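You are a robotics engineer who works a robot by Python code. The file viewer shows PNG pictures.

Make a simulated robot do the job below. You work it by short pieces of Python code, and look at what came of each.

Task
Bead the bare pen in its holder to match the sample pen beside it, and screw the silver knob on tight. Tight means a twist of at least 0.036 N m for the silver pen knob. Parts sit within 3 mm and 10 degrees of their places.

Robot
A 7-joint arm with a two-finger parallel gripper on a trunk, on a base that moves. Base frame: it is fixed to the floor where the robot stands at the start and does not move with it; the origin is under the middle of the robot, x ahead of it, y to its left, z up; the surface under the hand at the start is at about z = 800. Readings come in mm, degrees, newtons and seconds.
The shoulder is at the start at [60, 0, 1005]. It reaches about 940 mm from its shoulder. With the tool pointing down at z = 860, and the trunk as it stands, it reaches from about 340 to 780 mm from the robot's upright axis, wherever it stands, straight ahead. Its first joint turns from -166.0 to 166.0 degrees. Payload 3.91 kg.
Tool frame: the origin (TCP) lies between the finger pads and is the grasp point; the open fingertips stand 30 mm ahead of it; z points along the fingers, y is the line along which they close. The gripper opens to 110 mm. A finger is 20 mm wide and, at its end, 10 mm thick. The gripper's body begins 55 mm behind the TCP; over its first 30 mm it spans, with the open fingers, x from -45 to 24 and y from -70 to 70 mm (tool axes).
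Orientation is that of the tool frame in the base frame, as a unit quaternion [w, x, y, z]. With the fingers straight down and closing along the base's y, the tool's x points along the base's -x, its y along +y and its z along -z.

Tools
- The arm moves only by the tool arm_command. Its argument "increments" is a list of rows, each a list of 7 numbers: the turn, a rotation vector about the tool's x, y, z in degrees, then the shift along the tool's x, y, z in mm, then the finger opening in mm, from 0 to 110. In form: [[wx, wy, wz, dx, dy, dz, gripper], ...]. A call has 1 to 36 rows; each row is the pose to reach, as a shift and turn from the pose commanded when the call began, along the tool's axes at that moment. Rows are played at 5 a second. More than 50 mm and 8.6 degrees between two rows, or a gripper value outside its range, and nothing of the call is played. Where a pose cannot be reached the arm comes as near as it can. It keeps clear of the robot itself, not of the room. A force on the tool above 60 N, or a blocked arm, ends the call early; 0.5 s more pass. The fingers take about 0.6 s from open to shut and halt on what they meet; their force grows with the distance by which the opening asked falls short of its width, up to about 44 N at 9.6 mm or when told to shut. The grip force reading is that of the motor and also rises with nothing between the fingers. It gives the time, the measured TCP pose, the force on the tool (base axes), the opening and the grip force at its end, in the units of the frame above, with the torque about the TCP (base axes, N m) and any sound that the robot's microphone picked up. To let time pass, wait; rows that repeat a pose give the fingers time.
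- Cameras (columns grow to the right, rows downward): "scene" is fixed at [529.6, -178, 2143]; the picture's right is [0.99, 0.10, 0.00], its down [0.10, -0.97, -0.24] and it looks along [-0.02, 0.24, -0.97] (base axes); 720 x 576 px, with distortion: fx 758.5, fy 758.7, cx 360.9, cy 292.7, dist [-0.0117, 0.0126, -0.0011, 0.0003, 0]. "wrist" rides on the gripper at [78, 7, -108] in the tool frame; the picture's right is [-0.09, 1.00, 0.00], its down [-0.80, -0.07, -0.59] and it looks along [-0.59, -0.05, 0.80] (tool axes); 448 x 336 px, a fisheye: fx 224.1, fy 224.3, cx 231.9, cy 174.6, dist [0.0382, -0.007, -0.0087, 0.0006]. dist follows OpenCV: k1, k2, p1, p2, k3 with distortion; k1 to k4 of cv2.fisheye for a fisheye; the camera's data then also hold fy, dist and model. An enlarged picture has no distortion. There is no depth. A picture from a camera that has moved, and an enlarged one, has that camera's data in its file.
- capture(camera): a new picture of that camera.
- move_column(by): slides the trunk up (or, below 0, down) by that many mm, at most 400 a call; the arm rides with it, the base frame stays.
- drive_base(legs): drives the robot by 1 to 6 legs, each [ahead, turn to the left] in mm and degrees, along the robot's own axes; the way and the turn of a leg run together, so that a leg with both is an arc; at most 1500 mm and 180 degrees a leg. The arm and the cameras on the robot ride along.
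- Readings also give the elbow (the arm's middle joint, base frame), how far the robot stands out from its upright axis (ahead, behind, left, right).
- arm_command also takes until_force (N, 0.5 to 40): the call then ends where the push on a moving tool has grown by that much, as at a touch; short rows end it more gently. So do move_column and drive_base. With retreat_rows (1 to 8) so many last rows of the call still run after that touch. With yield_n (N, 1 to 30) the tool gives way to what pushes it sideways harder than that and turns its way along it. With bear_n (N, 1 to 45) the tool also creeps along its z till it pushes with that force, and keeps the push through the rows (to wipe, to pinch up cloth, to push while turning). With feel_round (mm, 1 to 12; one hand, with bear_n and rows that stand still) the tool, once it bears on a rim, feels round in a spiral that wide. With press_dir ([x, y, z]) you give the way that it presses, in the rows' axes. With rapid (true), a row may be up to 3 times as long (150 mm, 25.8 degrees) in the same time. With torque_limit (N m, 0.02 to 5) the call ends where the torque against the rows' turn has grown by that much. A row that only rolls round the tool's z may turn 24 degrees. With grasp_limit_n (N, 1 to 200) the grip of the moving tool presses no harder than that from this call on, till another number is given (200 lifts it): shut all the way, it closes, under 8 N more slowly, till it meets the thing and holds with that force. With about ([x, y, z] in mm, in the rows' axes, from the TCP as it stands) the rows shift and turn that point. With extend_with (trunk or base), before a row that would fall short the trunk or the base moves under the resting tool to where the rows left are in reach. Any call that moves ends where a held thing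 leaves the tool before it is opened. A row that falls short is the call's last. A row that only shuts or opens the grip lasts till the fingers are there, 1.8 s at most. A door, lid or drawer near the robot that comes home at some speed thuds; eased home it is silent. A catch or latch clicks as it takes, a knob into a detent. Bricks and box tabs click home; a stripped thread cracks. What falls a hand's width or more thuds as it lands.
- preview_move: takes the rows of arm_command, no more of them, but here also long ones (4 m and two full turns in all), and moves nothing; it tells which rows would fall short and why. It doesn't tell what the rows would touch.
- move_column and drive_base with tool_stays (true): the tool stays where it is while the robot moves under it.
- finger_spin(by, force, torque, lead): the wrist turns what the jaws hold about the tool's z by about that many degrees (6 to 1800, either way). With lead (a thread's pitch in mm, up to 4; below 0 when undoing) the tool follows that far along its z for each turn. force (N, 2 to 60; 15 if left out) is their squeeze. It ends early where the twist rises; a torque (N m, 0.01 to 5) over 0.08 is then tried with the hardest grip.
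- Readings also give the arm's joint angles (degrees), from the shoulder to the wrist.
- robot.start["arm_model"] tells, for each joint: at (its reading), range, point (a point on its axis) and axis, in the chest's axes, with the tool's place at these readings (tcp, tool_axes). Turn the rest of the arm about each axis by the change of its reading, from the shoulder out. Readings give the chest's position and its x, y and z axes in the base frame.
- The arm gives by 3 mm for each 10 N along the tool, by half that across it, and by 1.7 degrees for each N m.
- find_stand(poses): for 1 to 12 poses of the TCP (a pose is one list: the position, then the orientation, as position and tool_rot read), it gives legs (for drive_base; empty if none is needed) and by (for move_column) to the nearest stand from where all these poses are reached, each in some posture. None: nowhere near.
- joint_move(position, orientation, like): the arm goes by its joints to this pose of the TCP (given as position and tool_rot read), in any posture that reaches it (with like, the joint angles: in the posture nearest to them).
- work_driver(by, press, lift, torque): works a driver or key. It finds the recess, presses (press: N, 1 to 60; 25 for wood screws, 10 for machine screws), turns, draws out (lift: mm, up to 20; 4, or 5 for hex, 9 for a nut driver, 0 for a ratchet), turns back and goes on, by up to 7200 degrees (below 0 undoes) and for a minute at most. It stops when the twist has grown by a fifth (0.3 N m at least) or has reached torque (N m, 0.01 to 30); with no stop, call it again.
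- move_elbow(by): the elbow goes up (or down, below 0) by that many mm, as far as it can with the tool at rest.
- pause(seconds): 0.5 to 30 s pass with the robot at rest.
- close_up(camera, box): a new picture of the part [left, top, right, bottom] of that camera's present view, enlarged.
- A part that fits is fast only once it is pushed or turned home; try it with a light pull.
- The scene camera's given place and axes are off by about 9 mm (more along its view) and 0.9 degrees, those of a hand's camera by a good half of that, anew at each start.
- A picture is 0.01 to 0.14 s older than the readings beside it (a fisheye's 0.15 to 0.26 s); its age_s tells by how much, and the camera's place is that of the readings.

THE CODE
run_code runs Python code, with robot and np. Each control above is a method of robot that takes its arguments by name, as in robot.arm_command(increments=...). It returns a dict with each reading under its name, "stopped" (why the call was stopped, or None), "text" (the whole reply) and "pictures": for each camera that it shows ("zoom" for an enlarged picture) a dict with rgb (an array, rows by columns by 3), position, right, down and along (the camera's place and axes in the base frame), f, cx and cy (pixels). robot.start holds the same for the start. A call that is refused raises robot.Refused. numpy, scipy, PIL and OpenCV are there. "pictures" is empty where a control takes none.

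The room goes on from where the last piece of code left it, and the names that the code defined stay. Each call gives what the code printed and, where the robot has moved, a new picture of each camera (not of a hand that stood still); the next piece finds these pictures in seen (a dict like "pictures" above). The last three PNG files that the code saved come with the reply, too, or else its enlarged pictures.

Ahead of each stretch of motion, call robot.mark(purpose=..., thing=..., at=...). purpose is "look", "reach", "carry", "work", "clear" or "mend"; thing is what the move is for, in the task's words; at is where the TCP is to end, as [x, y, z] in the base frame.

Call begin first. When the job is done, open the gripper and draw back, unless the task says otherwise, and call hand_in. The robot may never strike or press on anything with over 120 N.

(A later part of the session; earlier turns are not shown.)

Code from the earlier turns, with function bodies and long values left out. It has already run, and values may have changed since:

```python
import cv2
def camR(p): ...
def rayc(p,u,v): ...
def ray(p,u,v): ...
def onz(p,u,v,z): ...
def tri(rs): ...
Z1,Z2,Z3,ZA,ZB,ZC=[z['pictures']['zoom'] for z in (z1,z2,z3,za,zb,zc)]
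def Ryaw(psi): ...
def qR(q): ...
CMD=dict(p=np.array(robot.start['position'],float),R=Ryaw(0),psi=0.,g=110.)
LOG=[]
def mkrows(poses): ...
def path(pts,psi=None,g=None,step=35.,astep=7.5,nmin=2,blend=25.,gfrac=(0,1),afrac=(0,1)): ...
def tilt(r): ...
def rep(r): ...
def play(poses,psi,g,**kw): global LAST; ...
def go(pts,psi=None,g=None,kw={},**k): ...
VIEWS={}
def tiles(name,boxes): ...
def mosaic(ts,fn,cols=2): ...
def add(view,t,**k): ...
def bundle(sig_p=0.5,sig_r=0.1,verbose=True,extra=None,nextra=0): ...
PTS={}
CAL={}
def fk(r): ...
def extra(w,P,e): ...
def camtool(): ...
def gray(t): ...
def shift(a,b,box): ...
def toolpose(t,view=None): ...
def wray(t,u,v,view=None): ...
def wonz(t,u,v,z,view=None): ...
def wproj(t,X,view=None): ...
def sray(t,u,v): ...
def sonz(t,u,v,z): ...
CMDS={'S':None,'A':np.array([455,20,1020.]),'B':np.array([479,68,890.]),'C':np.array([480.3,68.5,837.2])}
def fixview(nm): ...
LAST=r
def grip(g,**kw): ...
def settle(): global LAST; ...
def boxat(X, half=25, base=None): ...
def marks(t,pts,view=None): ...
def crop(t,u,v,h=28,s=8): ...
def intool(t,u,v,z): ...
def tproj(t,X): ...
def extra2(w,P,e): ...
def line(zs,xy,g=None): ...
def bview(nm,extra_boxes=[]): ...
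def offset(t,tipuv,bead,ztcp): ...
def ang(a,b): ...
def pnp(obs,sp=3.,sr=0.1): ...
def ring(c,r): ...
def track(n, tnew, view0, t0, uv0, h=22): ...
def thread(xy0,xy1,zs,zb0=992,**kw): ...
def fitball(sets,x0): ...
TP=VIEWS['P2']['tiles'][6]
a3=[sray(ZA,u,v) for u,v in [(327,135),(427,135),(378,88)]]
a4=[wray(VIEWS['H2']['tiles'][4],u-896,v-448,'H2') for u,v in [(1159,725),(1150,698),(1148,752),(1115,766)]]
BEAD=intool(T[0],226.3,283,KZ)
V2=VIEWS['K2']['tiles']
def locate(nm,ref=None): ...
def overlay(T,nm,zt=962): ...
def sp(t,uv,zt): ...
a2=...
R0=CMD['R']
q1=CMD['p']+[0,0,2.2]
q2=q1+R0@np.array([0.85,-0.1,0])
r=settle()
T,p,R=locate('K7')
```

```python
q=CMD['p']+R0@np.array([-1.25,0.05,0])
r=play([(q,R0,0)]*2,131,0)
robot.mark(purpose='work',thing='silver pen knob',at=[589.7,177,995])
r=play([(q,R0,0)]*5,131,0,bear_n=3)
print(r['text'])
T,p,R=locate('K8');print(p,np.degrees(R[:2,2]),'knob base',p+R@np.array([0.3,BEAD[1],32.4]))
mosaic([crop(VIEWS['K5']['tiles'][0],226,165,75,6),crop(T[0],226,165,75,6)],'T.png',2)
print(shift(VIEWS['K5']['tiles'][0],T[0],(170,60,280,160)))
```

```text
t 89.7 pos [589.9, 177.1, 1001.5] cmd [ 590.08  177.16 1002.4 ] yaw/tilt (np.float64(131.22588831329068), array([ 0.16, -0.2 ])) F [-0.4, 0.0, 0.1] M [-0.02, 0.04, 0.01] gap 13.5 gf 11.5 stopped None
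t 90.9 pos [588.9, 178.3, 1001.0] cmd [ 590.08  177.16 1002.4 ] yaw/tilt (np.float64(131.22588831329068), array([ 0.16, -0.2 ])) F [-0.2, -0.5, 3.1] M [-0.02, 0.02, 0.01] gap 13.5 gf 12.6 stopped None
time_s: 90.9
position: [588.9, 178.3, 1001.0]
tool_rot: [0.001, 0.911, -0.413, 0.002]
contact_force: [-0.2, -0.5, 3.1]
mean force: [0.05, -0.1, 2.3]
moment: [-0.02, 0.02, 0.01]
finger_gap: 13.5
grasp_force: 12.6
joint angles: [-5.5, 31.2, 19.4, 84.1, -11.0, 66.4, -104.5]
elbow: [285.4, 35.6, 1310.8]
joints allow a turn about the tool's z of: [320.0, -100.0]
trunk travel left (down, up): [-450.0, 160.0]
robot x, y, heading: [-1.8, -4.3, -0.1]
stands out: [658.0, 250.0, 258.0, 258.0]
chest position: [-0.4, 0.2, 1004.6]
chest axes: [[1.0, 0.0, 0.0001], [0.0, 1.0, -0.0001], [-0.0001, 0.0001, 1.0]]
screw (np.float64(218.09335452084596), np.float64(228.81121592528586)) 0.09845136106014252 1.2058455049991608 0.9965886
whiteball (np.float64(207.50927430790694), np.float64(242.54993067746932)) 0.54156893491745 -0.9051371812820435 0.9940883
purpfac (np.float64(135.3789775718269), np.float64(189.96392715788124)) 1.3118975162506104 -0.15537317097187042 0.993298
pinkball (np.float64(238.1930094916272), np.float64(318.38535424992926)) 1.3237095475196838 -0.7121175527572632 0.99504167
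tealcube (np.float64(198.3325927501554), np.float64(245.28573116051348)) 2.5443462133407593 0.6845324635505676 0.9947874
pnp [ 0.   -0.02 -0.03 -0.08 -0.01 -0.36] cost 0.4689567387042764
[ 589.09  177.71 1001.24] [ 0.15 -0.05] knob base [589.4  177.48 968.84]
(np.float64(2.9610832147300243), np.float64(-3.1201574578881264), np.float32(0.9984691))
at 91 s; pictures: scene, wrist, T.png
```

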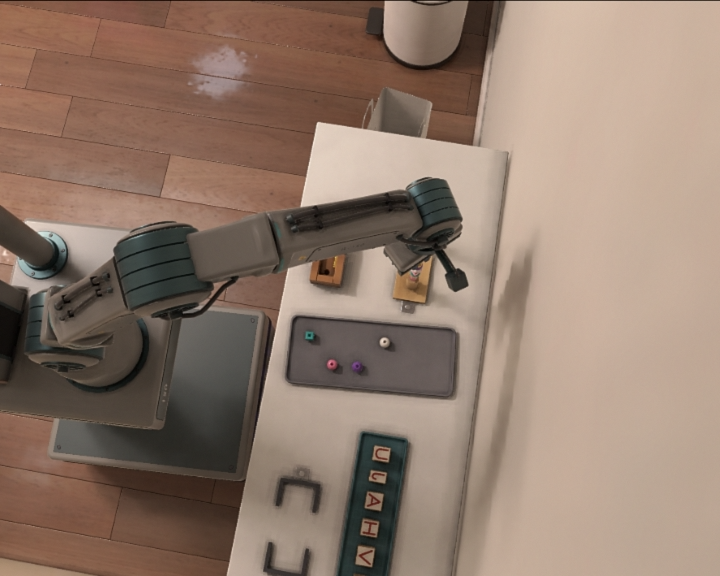

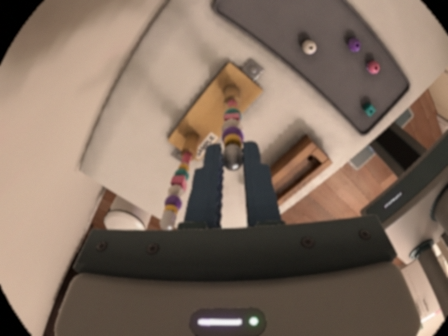

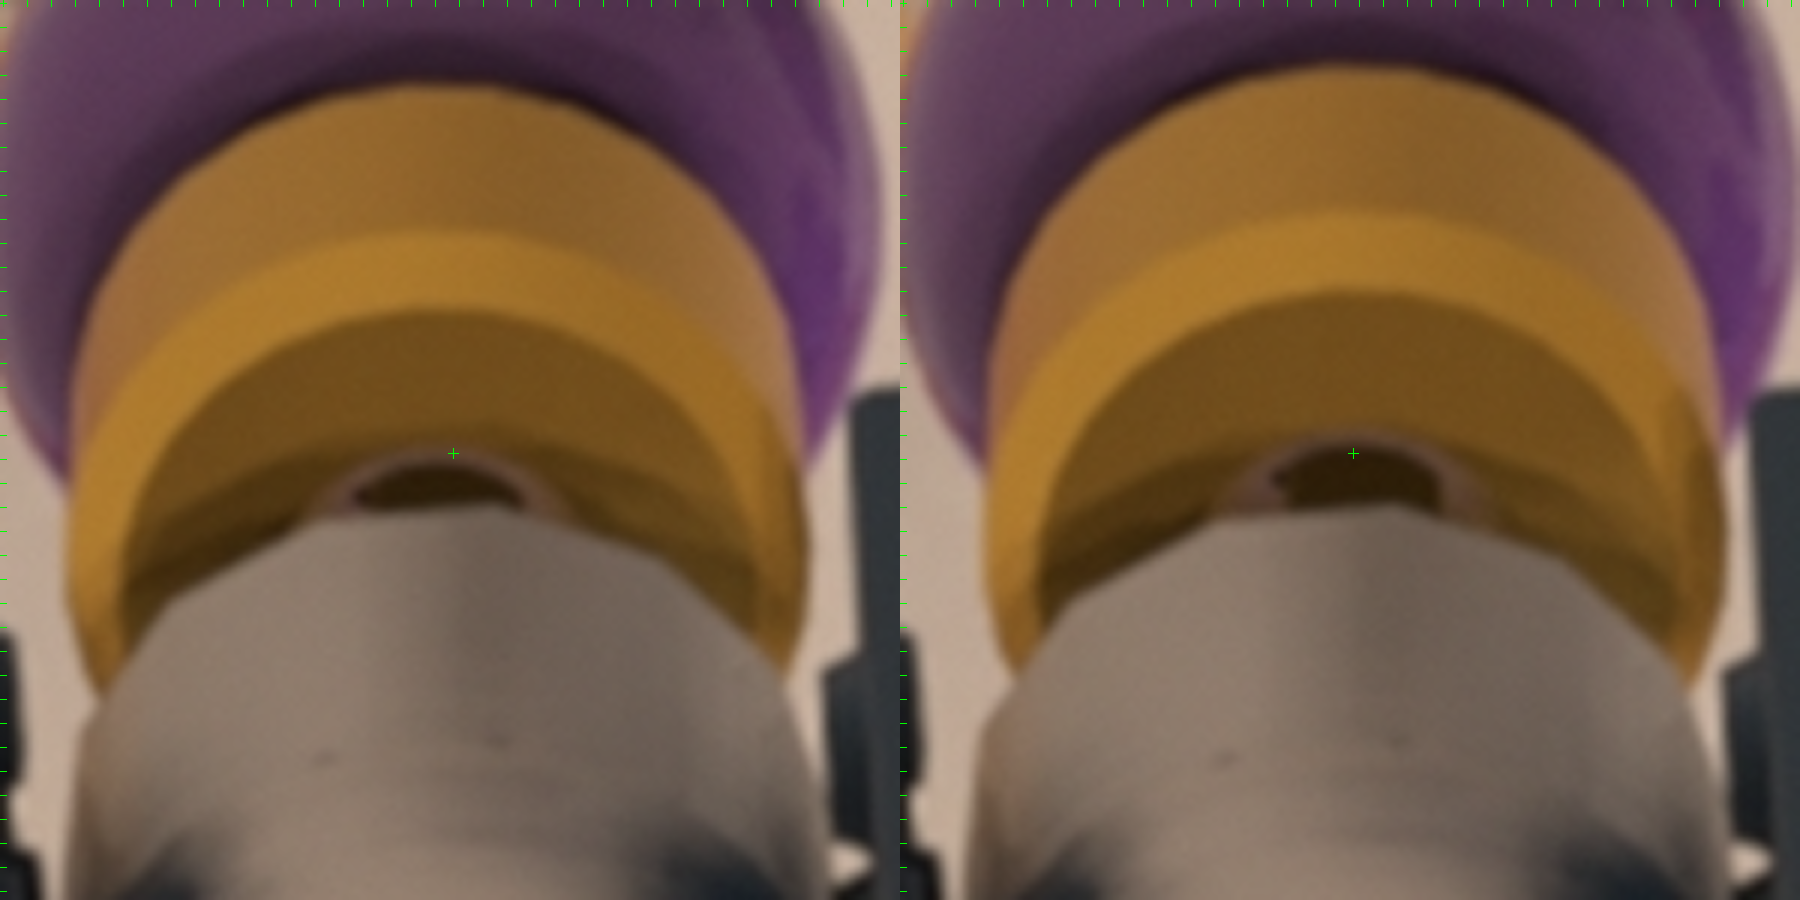

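```python
def turn(deg,step=15,**kw):
    global LAST
    n=int(np.ceil(abs(deg)/step));rows=[[0,0,float(deg*k/n),0,0,0,float(CMD['g'])] for k in range(1,n+1)]
    r=robot.arm_command(increments=rows,**kw);LAST=r;LOG.append(r)
    psi=CMD['psi']-deg
    if r['stopped']: psi=psi+((tilt(r)[0]-psi+30)%360-30)
    CMD.update(psi=psi,R=Ryaw(psi));rep(r);print(r['text']);return r
r=turn(240,bear_n=3,torque_limit=0.05)
settle()
T=bview('K9');print(fk(LAST))
mosaic([crop(VIEWS['K8']['tiles'][0],226,165,75,6),crop(T[0],226,165,75,6)],'T.png',2)
```

```text
t 94.7 pos [589.0, 177.4, 997.1] cmd [ 590.08  177.16 1002.4 ] yaw/tilt (np.float64(-109.12448433744953), array([-0.23,  0.12])) F [-0.4, 0.3, 2.6] M [0.05, -0.01, 0.06] gap 13.5 gf 12.0 stopped None
time_s: 94.7
position: [589.0, 177.4, 997.1]
tool_rot: [-0.002, 0.815, 0.58, -0.001]
contact_force: [-0.4, 0.3, 2.6]
moment: [0.05, -0.01, 0.06]
finger_gap: 13.5
grasp_force: 12.0
joint angles: [-38.3, 33.2, -29.7, 84.2, 17.4, 67.2, 114.9]
elbow: [258.8, 129.7, 1305.5]
joints allow a turn about the tool's z of: [80.0, -340.0]
trunk travel left (down, up): [-450.0, 160.0]
robot x, y, heading: [-1.8, -4.3, -0.1]
stands out: [651.0, 250.0, 275.0, 258.0]
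chest position: [-0.4, 0.2, 1004.7]
chest axes: [[1.0, 0.0, 0.0001], [0.0, 1.0, -0.0001], [-0.0001, 0.0001, 1.0]]
t 95.2 pos [588.9, 177.6, 997.0] cmd [ 590.08  177.16 1002.4 ] yaw/tilt (np.float64(-109.12445117640763), array([-0.07,  0.09])) F [0.4, 0.1, 4.0] M [-0.01, 0.02, -0.01] gap 13.5 gf 12.2 stopped None
[589.54 177.21 997.2 ]
at 95 s; pictures: scene, wrist, T.png
```

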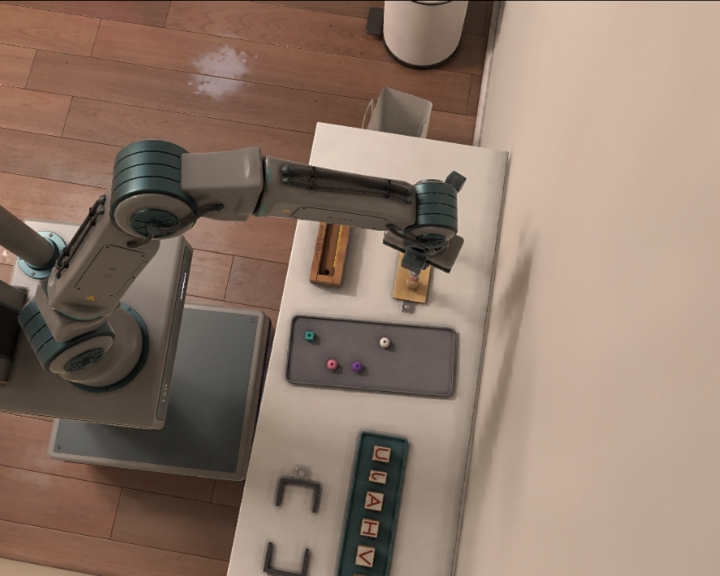

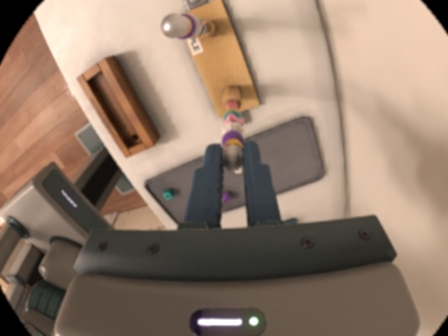

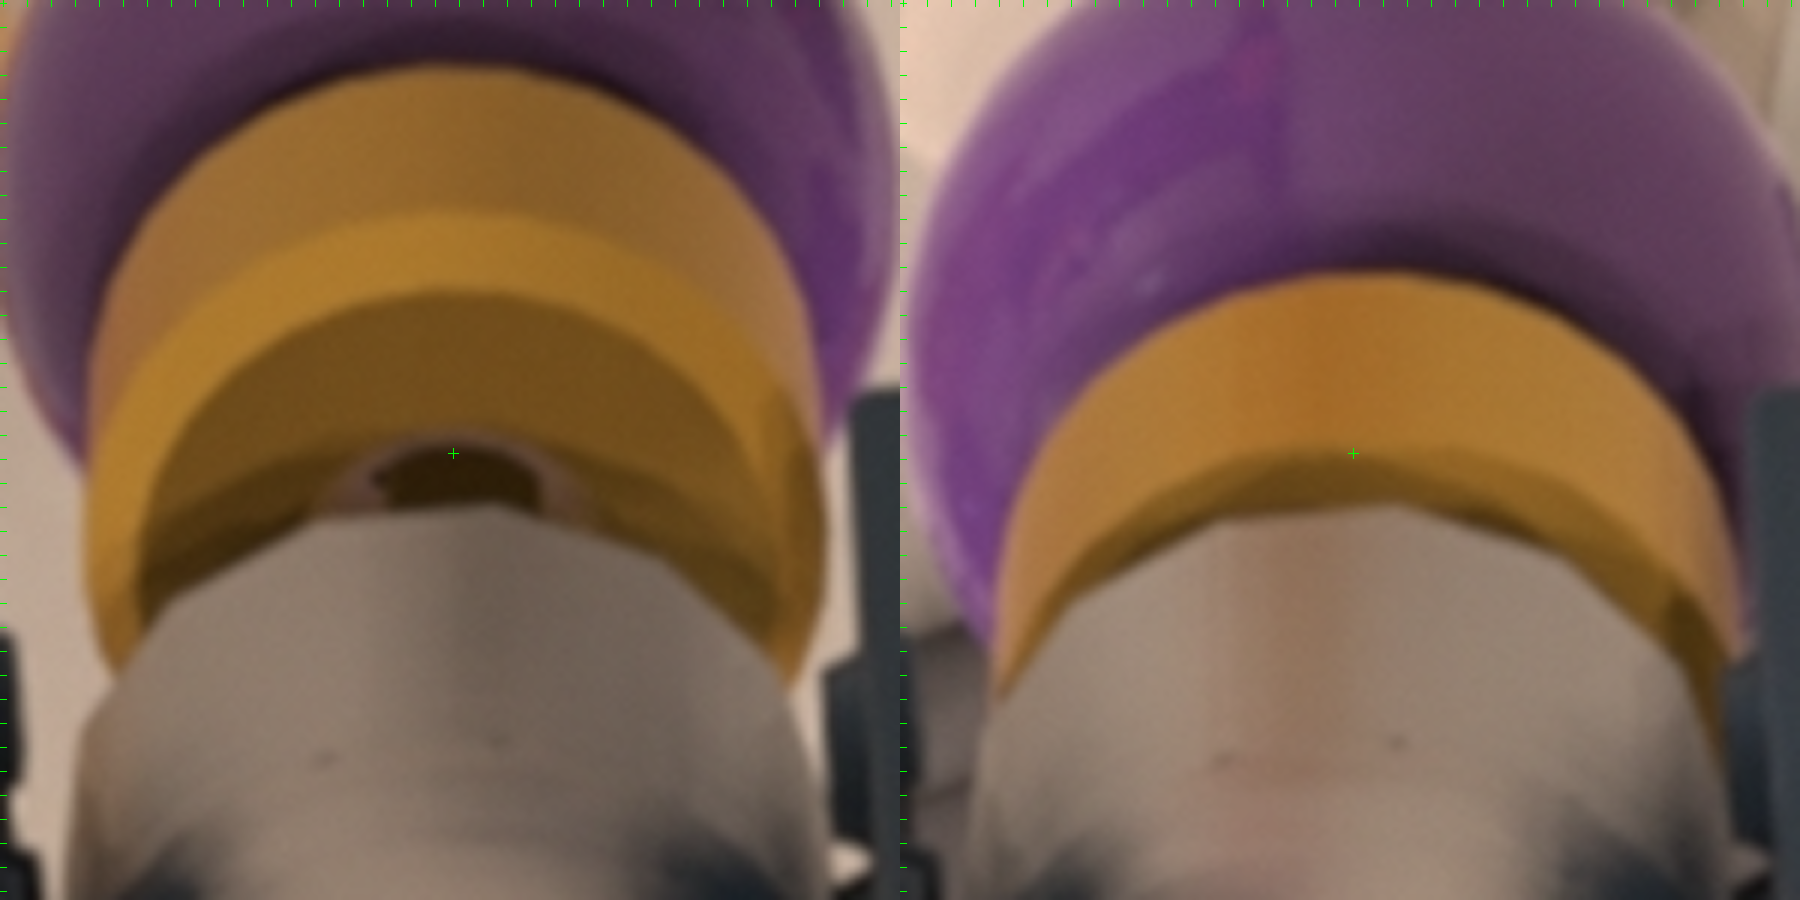

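```python
r=robot.finger_spin(by=720,force=9,torque=0.055,lead=0.8);LAST=r;LOG.append(r);print(r['text']);print(fk(r),tilt(r))
t=robot.close_up(camera='wrist',box=[200,120,265,185])['pictures']['zoom']
mosaic([t,crop(t,226,165,75,6)],'T.png',2)
```

```text
time_s: 136.2
position: [588.3, 176.0, 995.5]
tool_rot: [-0.002, 0.817, 0.576, -0.004]
contact_force: [0.1, 0.2, -0.3]
mean force: [0.02, 0.03, -0.05]
moment: [0.0, -0.02, 0.02]
finger_gap: 22.2
grasp_force: 0.2
joint angles: [-34.2, 32.2, -23.3, 84.2, 13.3, 66.9, 118.3]
elbow: [260.6, 119.4, 1305.8]
trunk travel left (down, up): [-450.0, 160.0]
robot x, y, heading: [-1.8, -4.3, -0.1]
stands out: [650.0, 250.0, 275.0, 258.0]
chest position: [-0.2, 0.3, 1004.6]
chest axes: [[1.0, 0.0, -0.0001], [0.0, 1.0, -0.0002], [0.0001, 0.0002, 1.0]]
fingers rolled: 720.0
strokes: 5
[588.05 177.52 995.8 ] (np.float64(-109.62996512876298), array([-0.51, -0.08]))
at 136 s; pictures: scene, wrist, T.png
```

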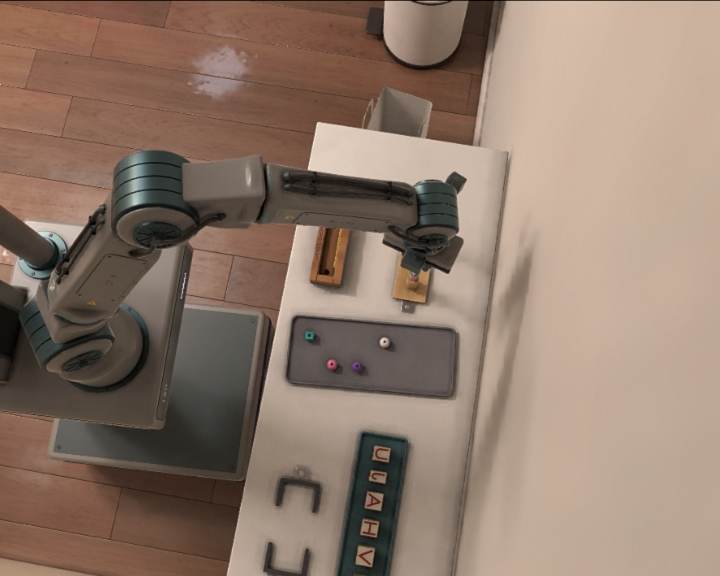

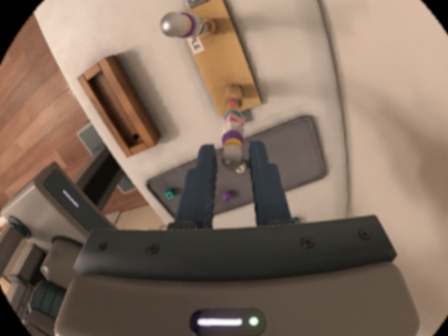

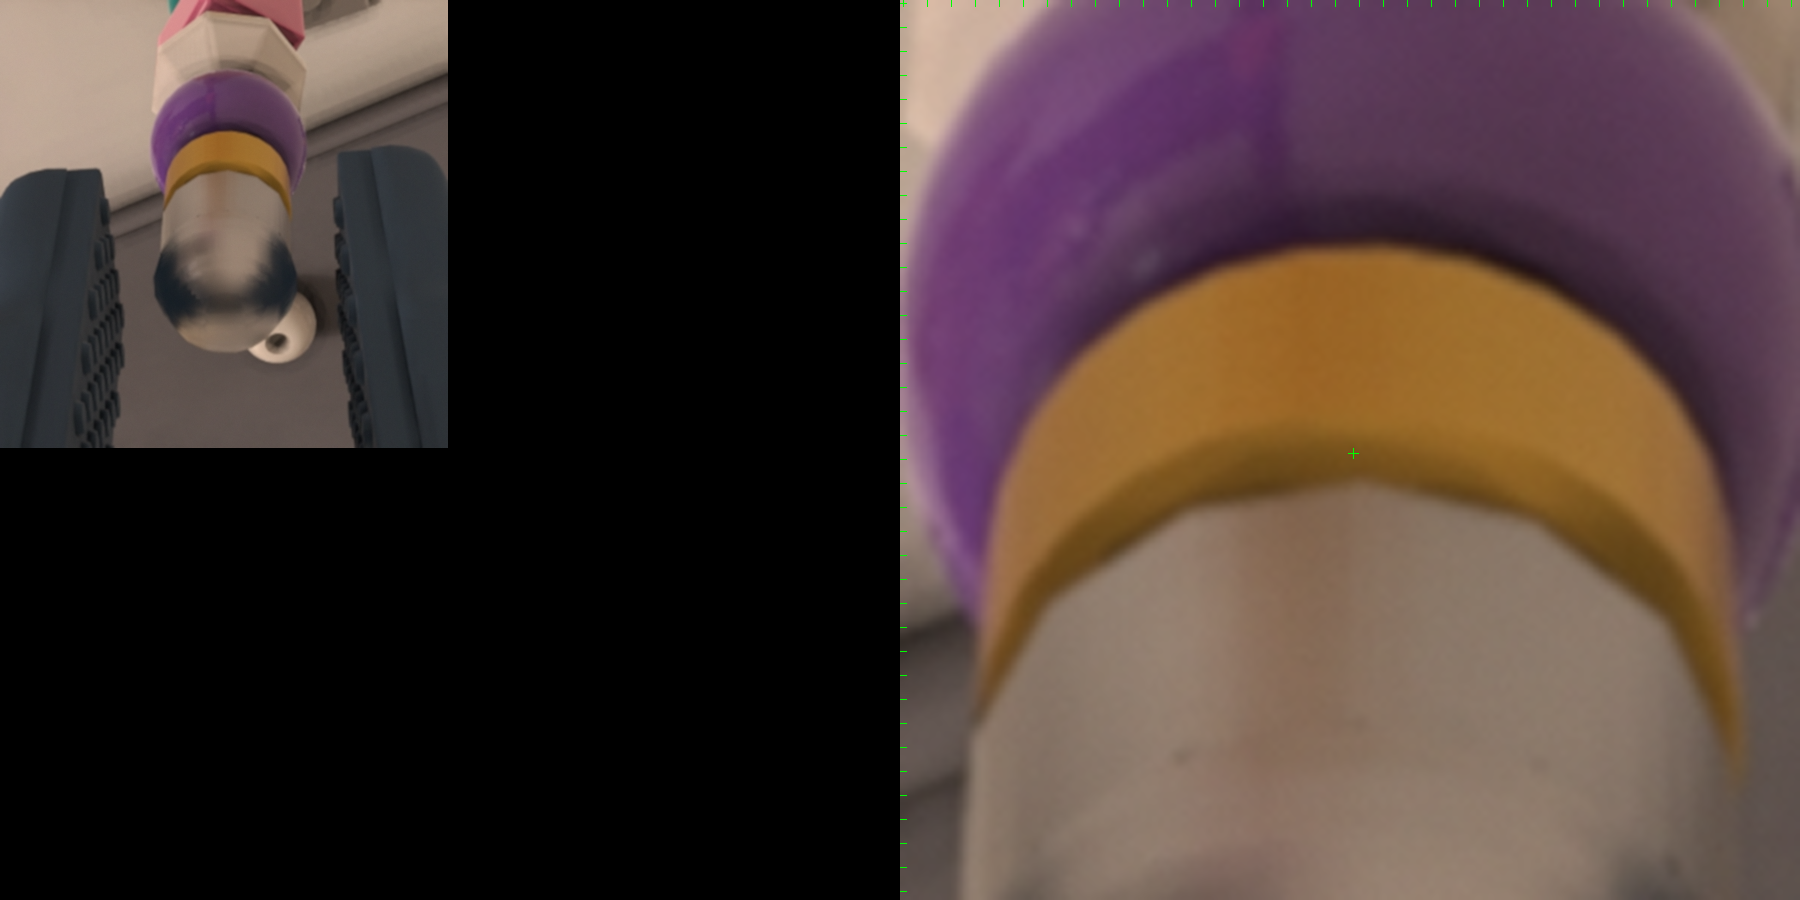

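```python
CMDS['L0']=None
TL=tiles('L0',[(210,125,255,170),(205,80,265,140),(150,0,220,55)]);fixview('L0')
sc=robot.close_up(camera='scene',box=[400,250,436,286])['pictures']['zoom']
mosaic([cv2.resize(k['rgb'],None,fx=1.5,fy=1.5,interpolation=cv2.INTER_CUBIC) for k in TL+[VIEWS['K9']['tiles'][0]]],'T.png',2)
mosaic([sc],'sc.png',1)
print(TL[0]['f'],t['f'])
```

```text
1671.3 1509.2
at 136 s; pictures: T.png, sc.png
```

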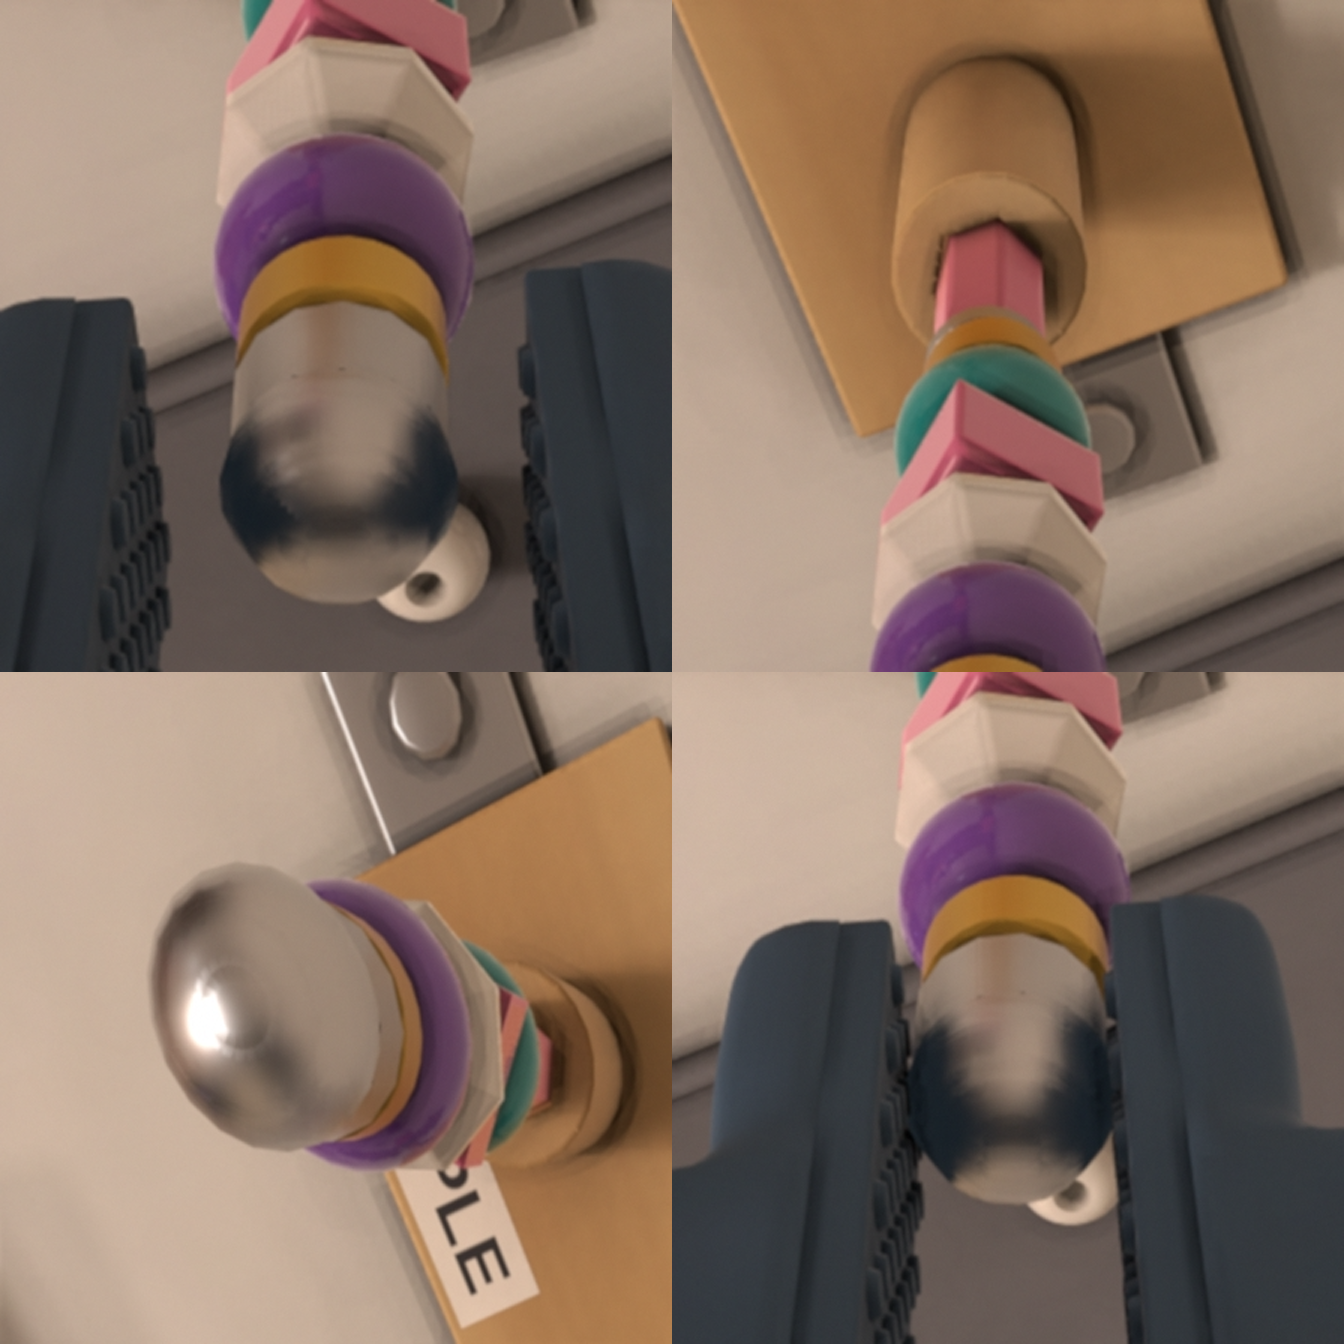

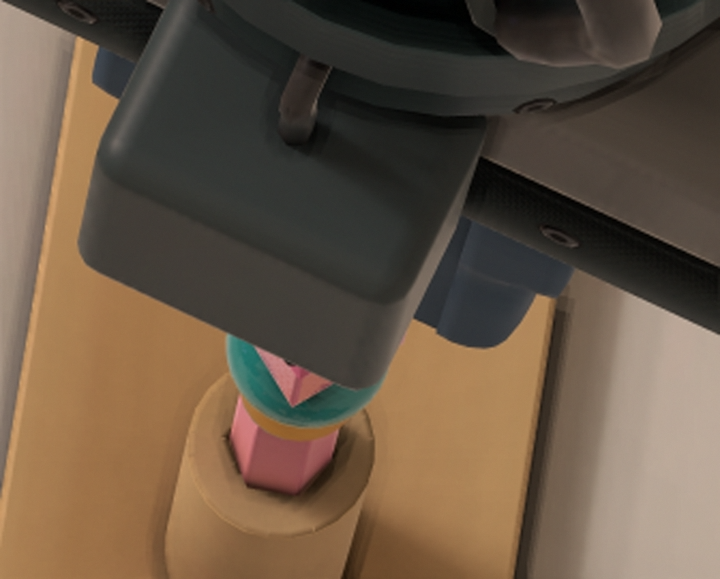

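```python
psi0=-109.6;Rn=Ryaw(psi0);d=Rn.T@np.array([0.8,1.0,0.8])
rows=[[0,0,-8.,*map(float,d),22.]]+[[0,0,float(-8-272*k/13),*map(float,d),22.] for k in range(1,14)]
r=robot.arm_command(increments=rows);LAST=r;LOG.append(r)
CMD.update(p=np.array([589.0,178.2,996.3]),psi=170.4,R=Ryaw(170.4),g=22.);rep(r);print(r['text'])
settle();CMDS['L1']=None
T=tiles('L1',[(200,120,265,185),boxat(PTS['screw'],20),boxat(PTS['whiteball'],20),boxat(PTS['tealcube'],20),boxat([594.5,269.7,965],28)]);fixview('L1');print(VIEWS['L1']['p'])
mosaic([marks(k,list(PTS.values())) for k in T]+[crop(T[0],226,165,75,3)[:448,:448]],'T.png',3)
```

```text
t 139.5 pos [589.9, 178.7, 997.3] cmd [589.  178.2 996.3] yaw/tilt (np.float64(170.59457587785928), array([-0.49, -0.42])) F [0.0, -0.3, -0.1] M [0.0, 0.0, 0.01] gap 22.2 gf 0.1 stopped None
time_s: 139.5
position: [589.9, 178.7, 997.3]
tool_rot: [0.004, 0.997, -0.082, -0.004]
contact_force: [0.0, -0.3, -0.1]
moment: [0.0, 0.0, 0.01]
finger_gap: 22.2
grasp_force: 0.1
joint angles: [5.5, 35.3, 37.1, 83.5, -21.9, 69.3, -136.0]
elbow: [303.9, -2.0, 1294.8]
joints allow a turn about the tool's z of: [360.0, -60.0]
trunk travel left (down, up): [-450.0, 160.0]
robot x, y, heading: [-1.8, -4.3, -0.1]
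stands out: [693.0, 250.0, 258.0, 258.0]
chest position: [-0.1, 0.2, 1004.7]
chest axes: [[1.0, 0.0, -0.0002], [0.0, 1.0, -0.0001], [0.0002, 0.0001, 1.0]]
t 140.0 pos [589.5, 178.3, 997.3] cmd [589.  178.2 996.3] yaw/tilt (np.float64(170.48038349967808), array([-0.6 , -0.29])) F [1.1, 0.2, -0.1] M [-0.01, -0.01, 0.02] gap 22.2 gf 0.1 stopped None
[589.34 178.32 997.01]
at 140 s; pictures: scene, wrist, T.png
```

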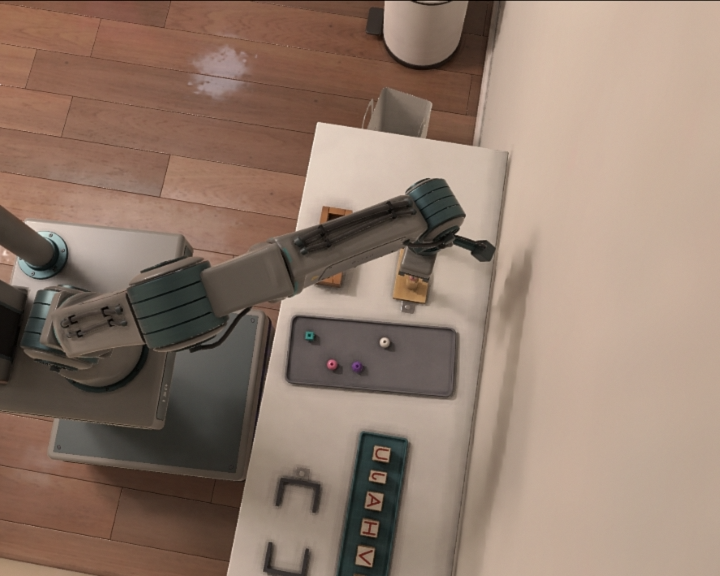

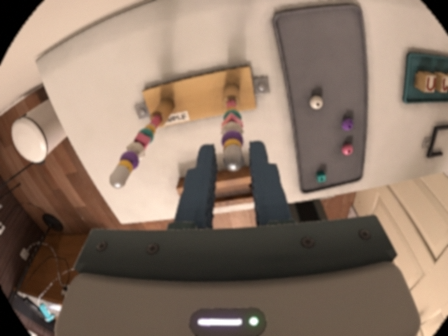

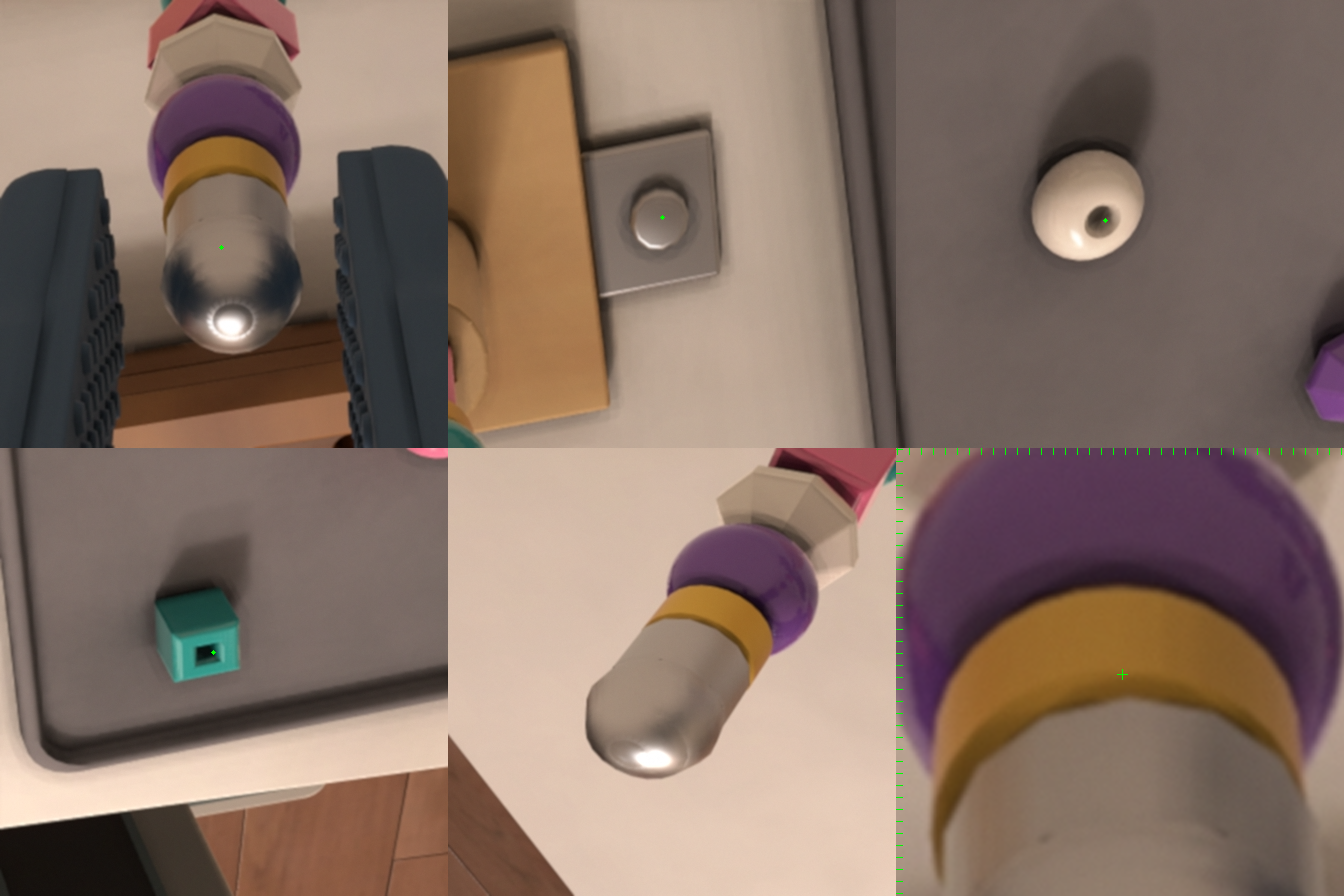

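```python
x=pnp([(T[1],'screw',211,220),(T[2],'whiteball',204.5,221.5),(T[3],'tealcube',207,206)],sp=0.6);CAL['V']['L1']=x
x0=pnp([(TL[0],'whiteball',426/1.5,585/1.5),(TL[1],'screw',(1105-672)/1.5,439/1.5)],sp=0.6);CAL['V']['L0']=x0
b1=[wray(T[0],u,v,'L1') for u,v in [(163,288),(302,285),(233,353),(183,335),(283,333)]]
b0=[wray(TL[0],u/1.5,v/1.5,'L0') for u,v in [(220,487),(457,485),(338,603),(254,570),(422,568)]]
print('mine',fitball([b0,b1],[589,177.7,974,7]))
a5=[wray(T[4],u-448,v-448,'L1') for u,v in [(586,715),(600,755),(655,777),(705,757),(592,690)]]
a6=[wray(TL[2],u/1.5,(v-672)/1.5,'L0') for u,v in [(150,975),(180,890),(240,863),(175,1075),(280,1149)]]
print('sample',fitball([a2,a3,a4,a5,a6],[594.5,269.7,973,7]))
mosaic([crop(T[0],226,215,112,4),crop(T[4],225,200,112,4)],'T.png',2)
```

```text
pnp [-0.05 -0.01  0.06  0.17 -0.32  0.12] cost 0.9898460561635168
pnp [ 0.04  0.03  0.   -0.18  0.3   0.02] cost 0.918031636008364
mine (array([587.54, 177.47, 973.  ,   7.12]), array([ 0.08, -0.01,  0.13,  0.23,  0.05, -0.  , -0.12, -0.27,  0.03, -0.12]))
Traceback (most recent call last):
  File "code71", line 9, in <module>
    print('sample',fitball([a2,a3,a4,a5,a6],[594.5,269.7,973,7]))
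                   ~~~~~~~^^^^^^^^^^^^^^^^^^^^^^^^^^^^^^^^^^^^^^
  File "code56", line 9, in fitball
    s=least_squares(res,x0);return s.x,np.round(s.fun,2)
  File "code56", line 6, in res
    for o,d in rays:
        ^^^
TypeError: cannot unpack non-iterable numpy.float64 object
at 140 s; pictures: none, as the robot has not moved
```

```python
sa2=[wray(TP,190+(x_-1126)/3,360+(y_-676)/3,'P2') for x_,y_ in [(969,745),(985,815),(1030,860),(1100,871),(1170,840),(1211,785)]]
sa3=[sray(ZA,u,v) for u,v in [(327,135),(427,135),(378,88)]]
sa4=[wray(VIEWS['H2']['tiles'][4],u-896,v-448,'H2') for u,v in [(1159,725),(1150,698),(1148,752),(1115,766)]]
print('sample',fitball([sa2,sa3,sa4,a5,a6],[594.5,269.7,973,7]))
print('sample L0/L1',fitball([a5,a6],[594.5,269.7,973,7]))
mosaic([crop(T[0],226,215,112,4),crop(T[4],225,200,112,4)],'T.png',2)
```

```text
sample (array([594.38, 269.55, 973.  ,   7.16]), array([ 0.04,  0.07,  0.19,  0.02, -0.16, -0.1 , -0.29,  0.17, -0.18, -0.09,  0.2 ,  0.11,  0.01, -0.27, -0.15, -0.16, -0.14, -0.15,  0.27,  0.19,
       -0.05,  0.38,  0.1 ]))
sample L0/L1 (array([594.03, 269.76, 972.38,   7.19]), array([-0.04,  0.08, -0.08, -0.27,  0.04,  0.03,  0.03, -0.09,  0.19,  0.11]))
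at 140 s; pictures: T.png
```

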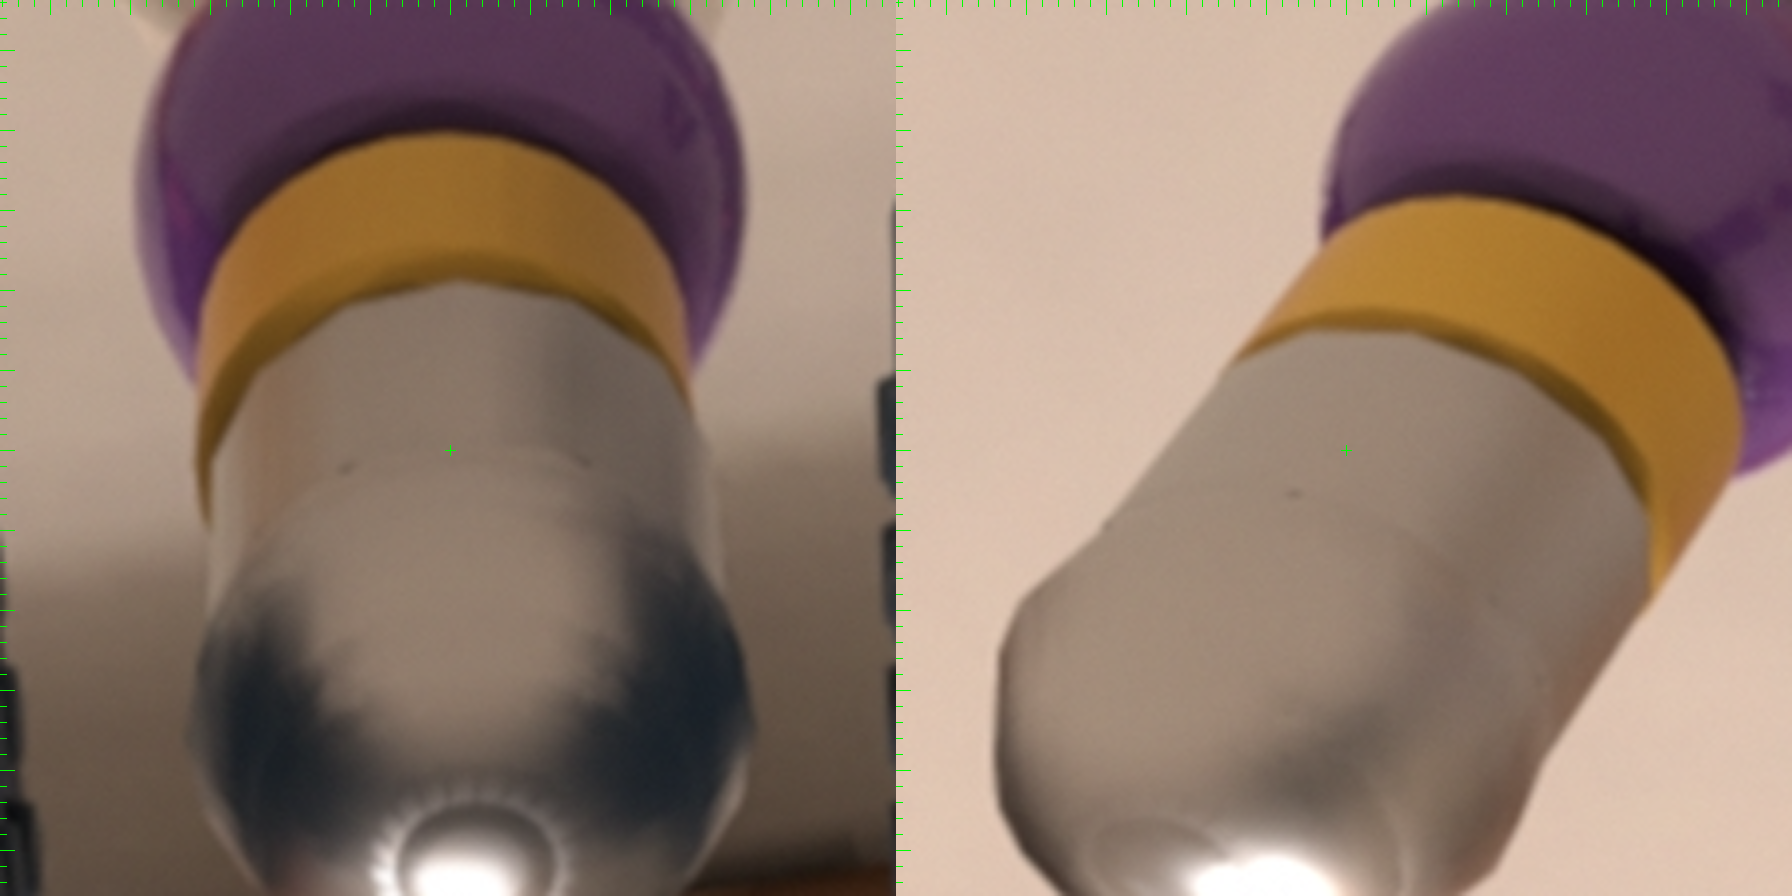

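```python
Rn=CMD['R'];w=Rn.T@np.array([0.35,-0.55,0]);d=Rn.T@np.array([-1.3,-0.4,-1.0])
row=[*map(float,w),*map(float,d)]
r=robot.arm_command(increments=[row+[22.],row+[0.]],grasp_limit_n=15);LAST=r;CMD['g']=0;rep(r);print(fk(r))
t0=robot.close_up(camera='wrist',box=[200,120,265,185])['pictures']['zoom']
d=Rn.T@np.array([0.8,0.4,0])
rows=[[0,0,0,*map(float,d),0.]]*2+[[0,0,float(10*k),*map(float,d),0.] for k in range(1,33)]
r=robot.arm_command(increments=rows,bear_n=4,torque_limit=0.045);LAST=r;LOG.append(r);print(r['text']);print(fk(r),tilt(r))
t=robot.close_up(camera='wrist',box=[200,120,265,185])['pictures']['zoom']
mosaic([crop(t0,226,235,112,4),crop(t,226,235,112,4)],'T.png',2)
```

```text
t 141.3 pos [588.3, 177.5, 996.8] cmd [589.  178.2 996.3] yaw/tilt (np.float64(170.24422856300205), array([ 0.11, -0.01])) F [-0.5, 0.3, -0.3] M [-0.04, 0.08, -0.01] gap 13.2 gf 12.8 stopped None
[588.19 178.69 996.59]
time_s: 148.6
position: [589.2, 178.1, 994.4]
tool_rot: [-0.003, 0.965, 0.261, 0.0]
contact_force: [0.9, -0.8, 2.7]
moment: [0.02, 0.01, -0.02]
finger_gap: 13.2
grasp_force: 12.4
joint angles: [-39.3, 33.6, -31.3, 84.5, 18.6, 67.2, 154.8]
elbow: [257.6, 136.2, 1303.9]
joints allow a turn about the tool's z of: [40.0, -360.0]
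trunk travel left (down, up): [-450.0, 160.0]
robot x, y, heading: [-1.8, -4.3, -0.1]
stands out: [686.0, 250.0, 258.0, 258.0]
chest position: [-0.4, 0.2, 1004.6]
chest axes: [[1.0, 0.0, 0.0002], [0.0, 1.0, 0.0], [-0.0002, 0.0, 1.0]]
[588.52 178.2  994.64] (np.float64(-149.7313100483859), array([-0.09,  0.33]))
at 149 s; pictures: scene, wrist, T.png
```

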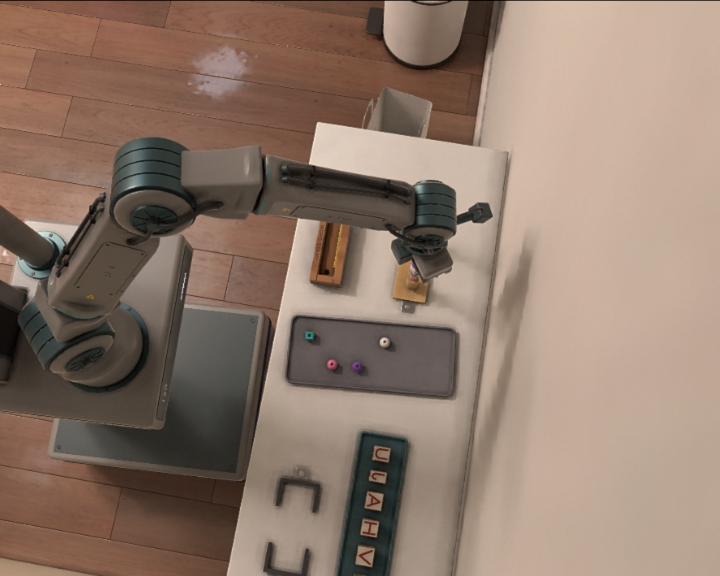

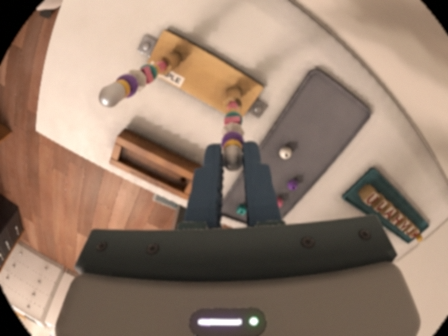

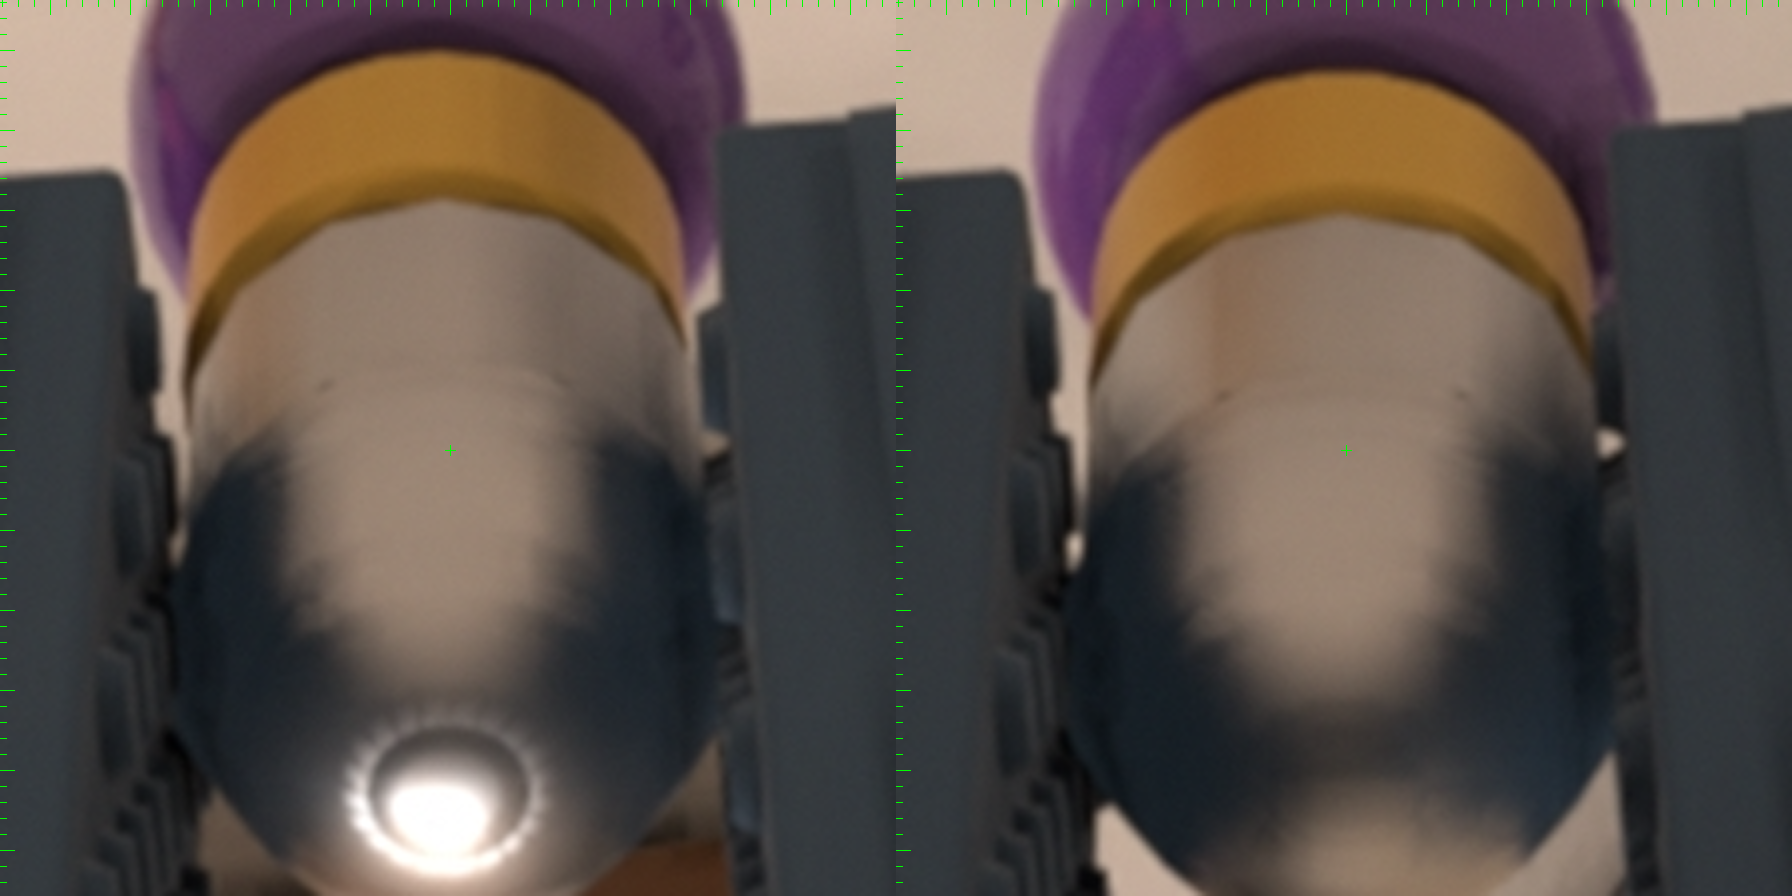

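```python
tb=robot.close_up(camera='wrist',box=[205,80,265,140])['pictures']['zoom']
r=robot.arm_command(increments=[[0,0,0,0,0,-2,0],[0,0,0,0,0,-4,0]]+[[0,0,0,0,0,-4,0]]*3);LAST=r;LOG.append(r);print(r['text']);print(fk(r),tilt(r))
t2=robot.close_up(camera='wrist',box=[200,120,265,185])['pictures']['zoom']
tb2=robot.close_up(camera='wrist',box=[205,80,265,140])['pictures']['zoom']
mosaic([crop(t,226,200,112,4),crop(t2,226,200,112,4)],'T.png',2)
mosaic([tb,tb2],'T2.png',2)
print(shift(t,t2,(185,70,270,160)),shift(t,t2,(185,185,270,300)))
```

```text
time_s: 149.6
position: [589.6, 179.1, 996.5]
tool_rot: [-0.003, 0.965, 0.262, -0.002]
contact_force: [-0.6, -0.3, -0.4]
mean force: [-0.14, 0.07, -0.72]
moment: [-0.01, 0.01, 0.01]
finger_gap: 13.2
grasp_force: 12.9
joint angles: [-39.3, 33.5, -31.3, 84.2, 18.5, 67.6, 154.7]
elbow: [256.8, 135.2, 1303.4]
joints allow a turn about the tool's z of: [40.0, -360.0]
trunk travel left (down, up): [-450.0, 160.0]
robot x, y, heading: [-1.8, -4.3, -0.1]
stands out: [687.0, 250.0, 258.0, 258.0]
chest position: [-0.2, 0.3, 1004.7]
chest axes: [[1.0, 0.0, -0.0001], [0.0, 1.0, -0.0002], [0.0001, 0.0002, 1.0]]
[588.77 178.69 997.12] (np.float64(-149.6199773415452), array([-0.31,  0.27]))
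(np.float64(-0.06519526243209839), np.float64(-1.0037813978269696), np.float32(0.99477917)) (np.float64(-0.09426455944776535), np.float64(-0.026168735697865486), np.float32(0.9986308))
at 150 s; pictures: scene, wrist, T.png, T2.png
```

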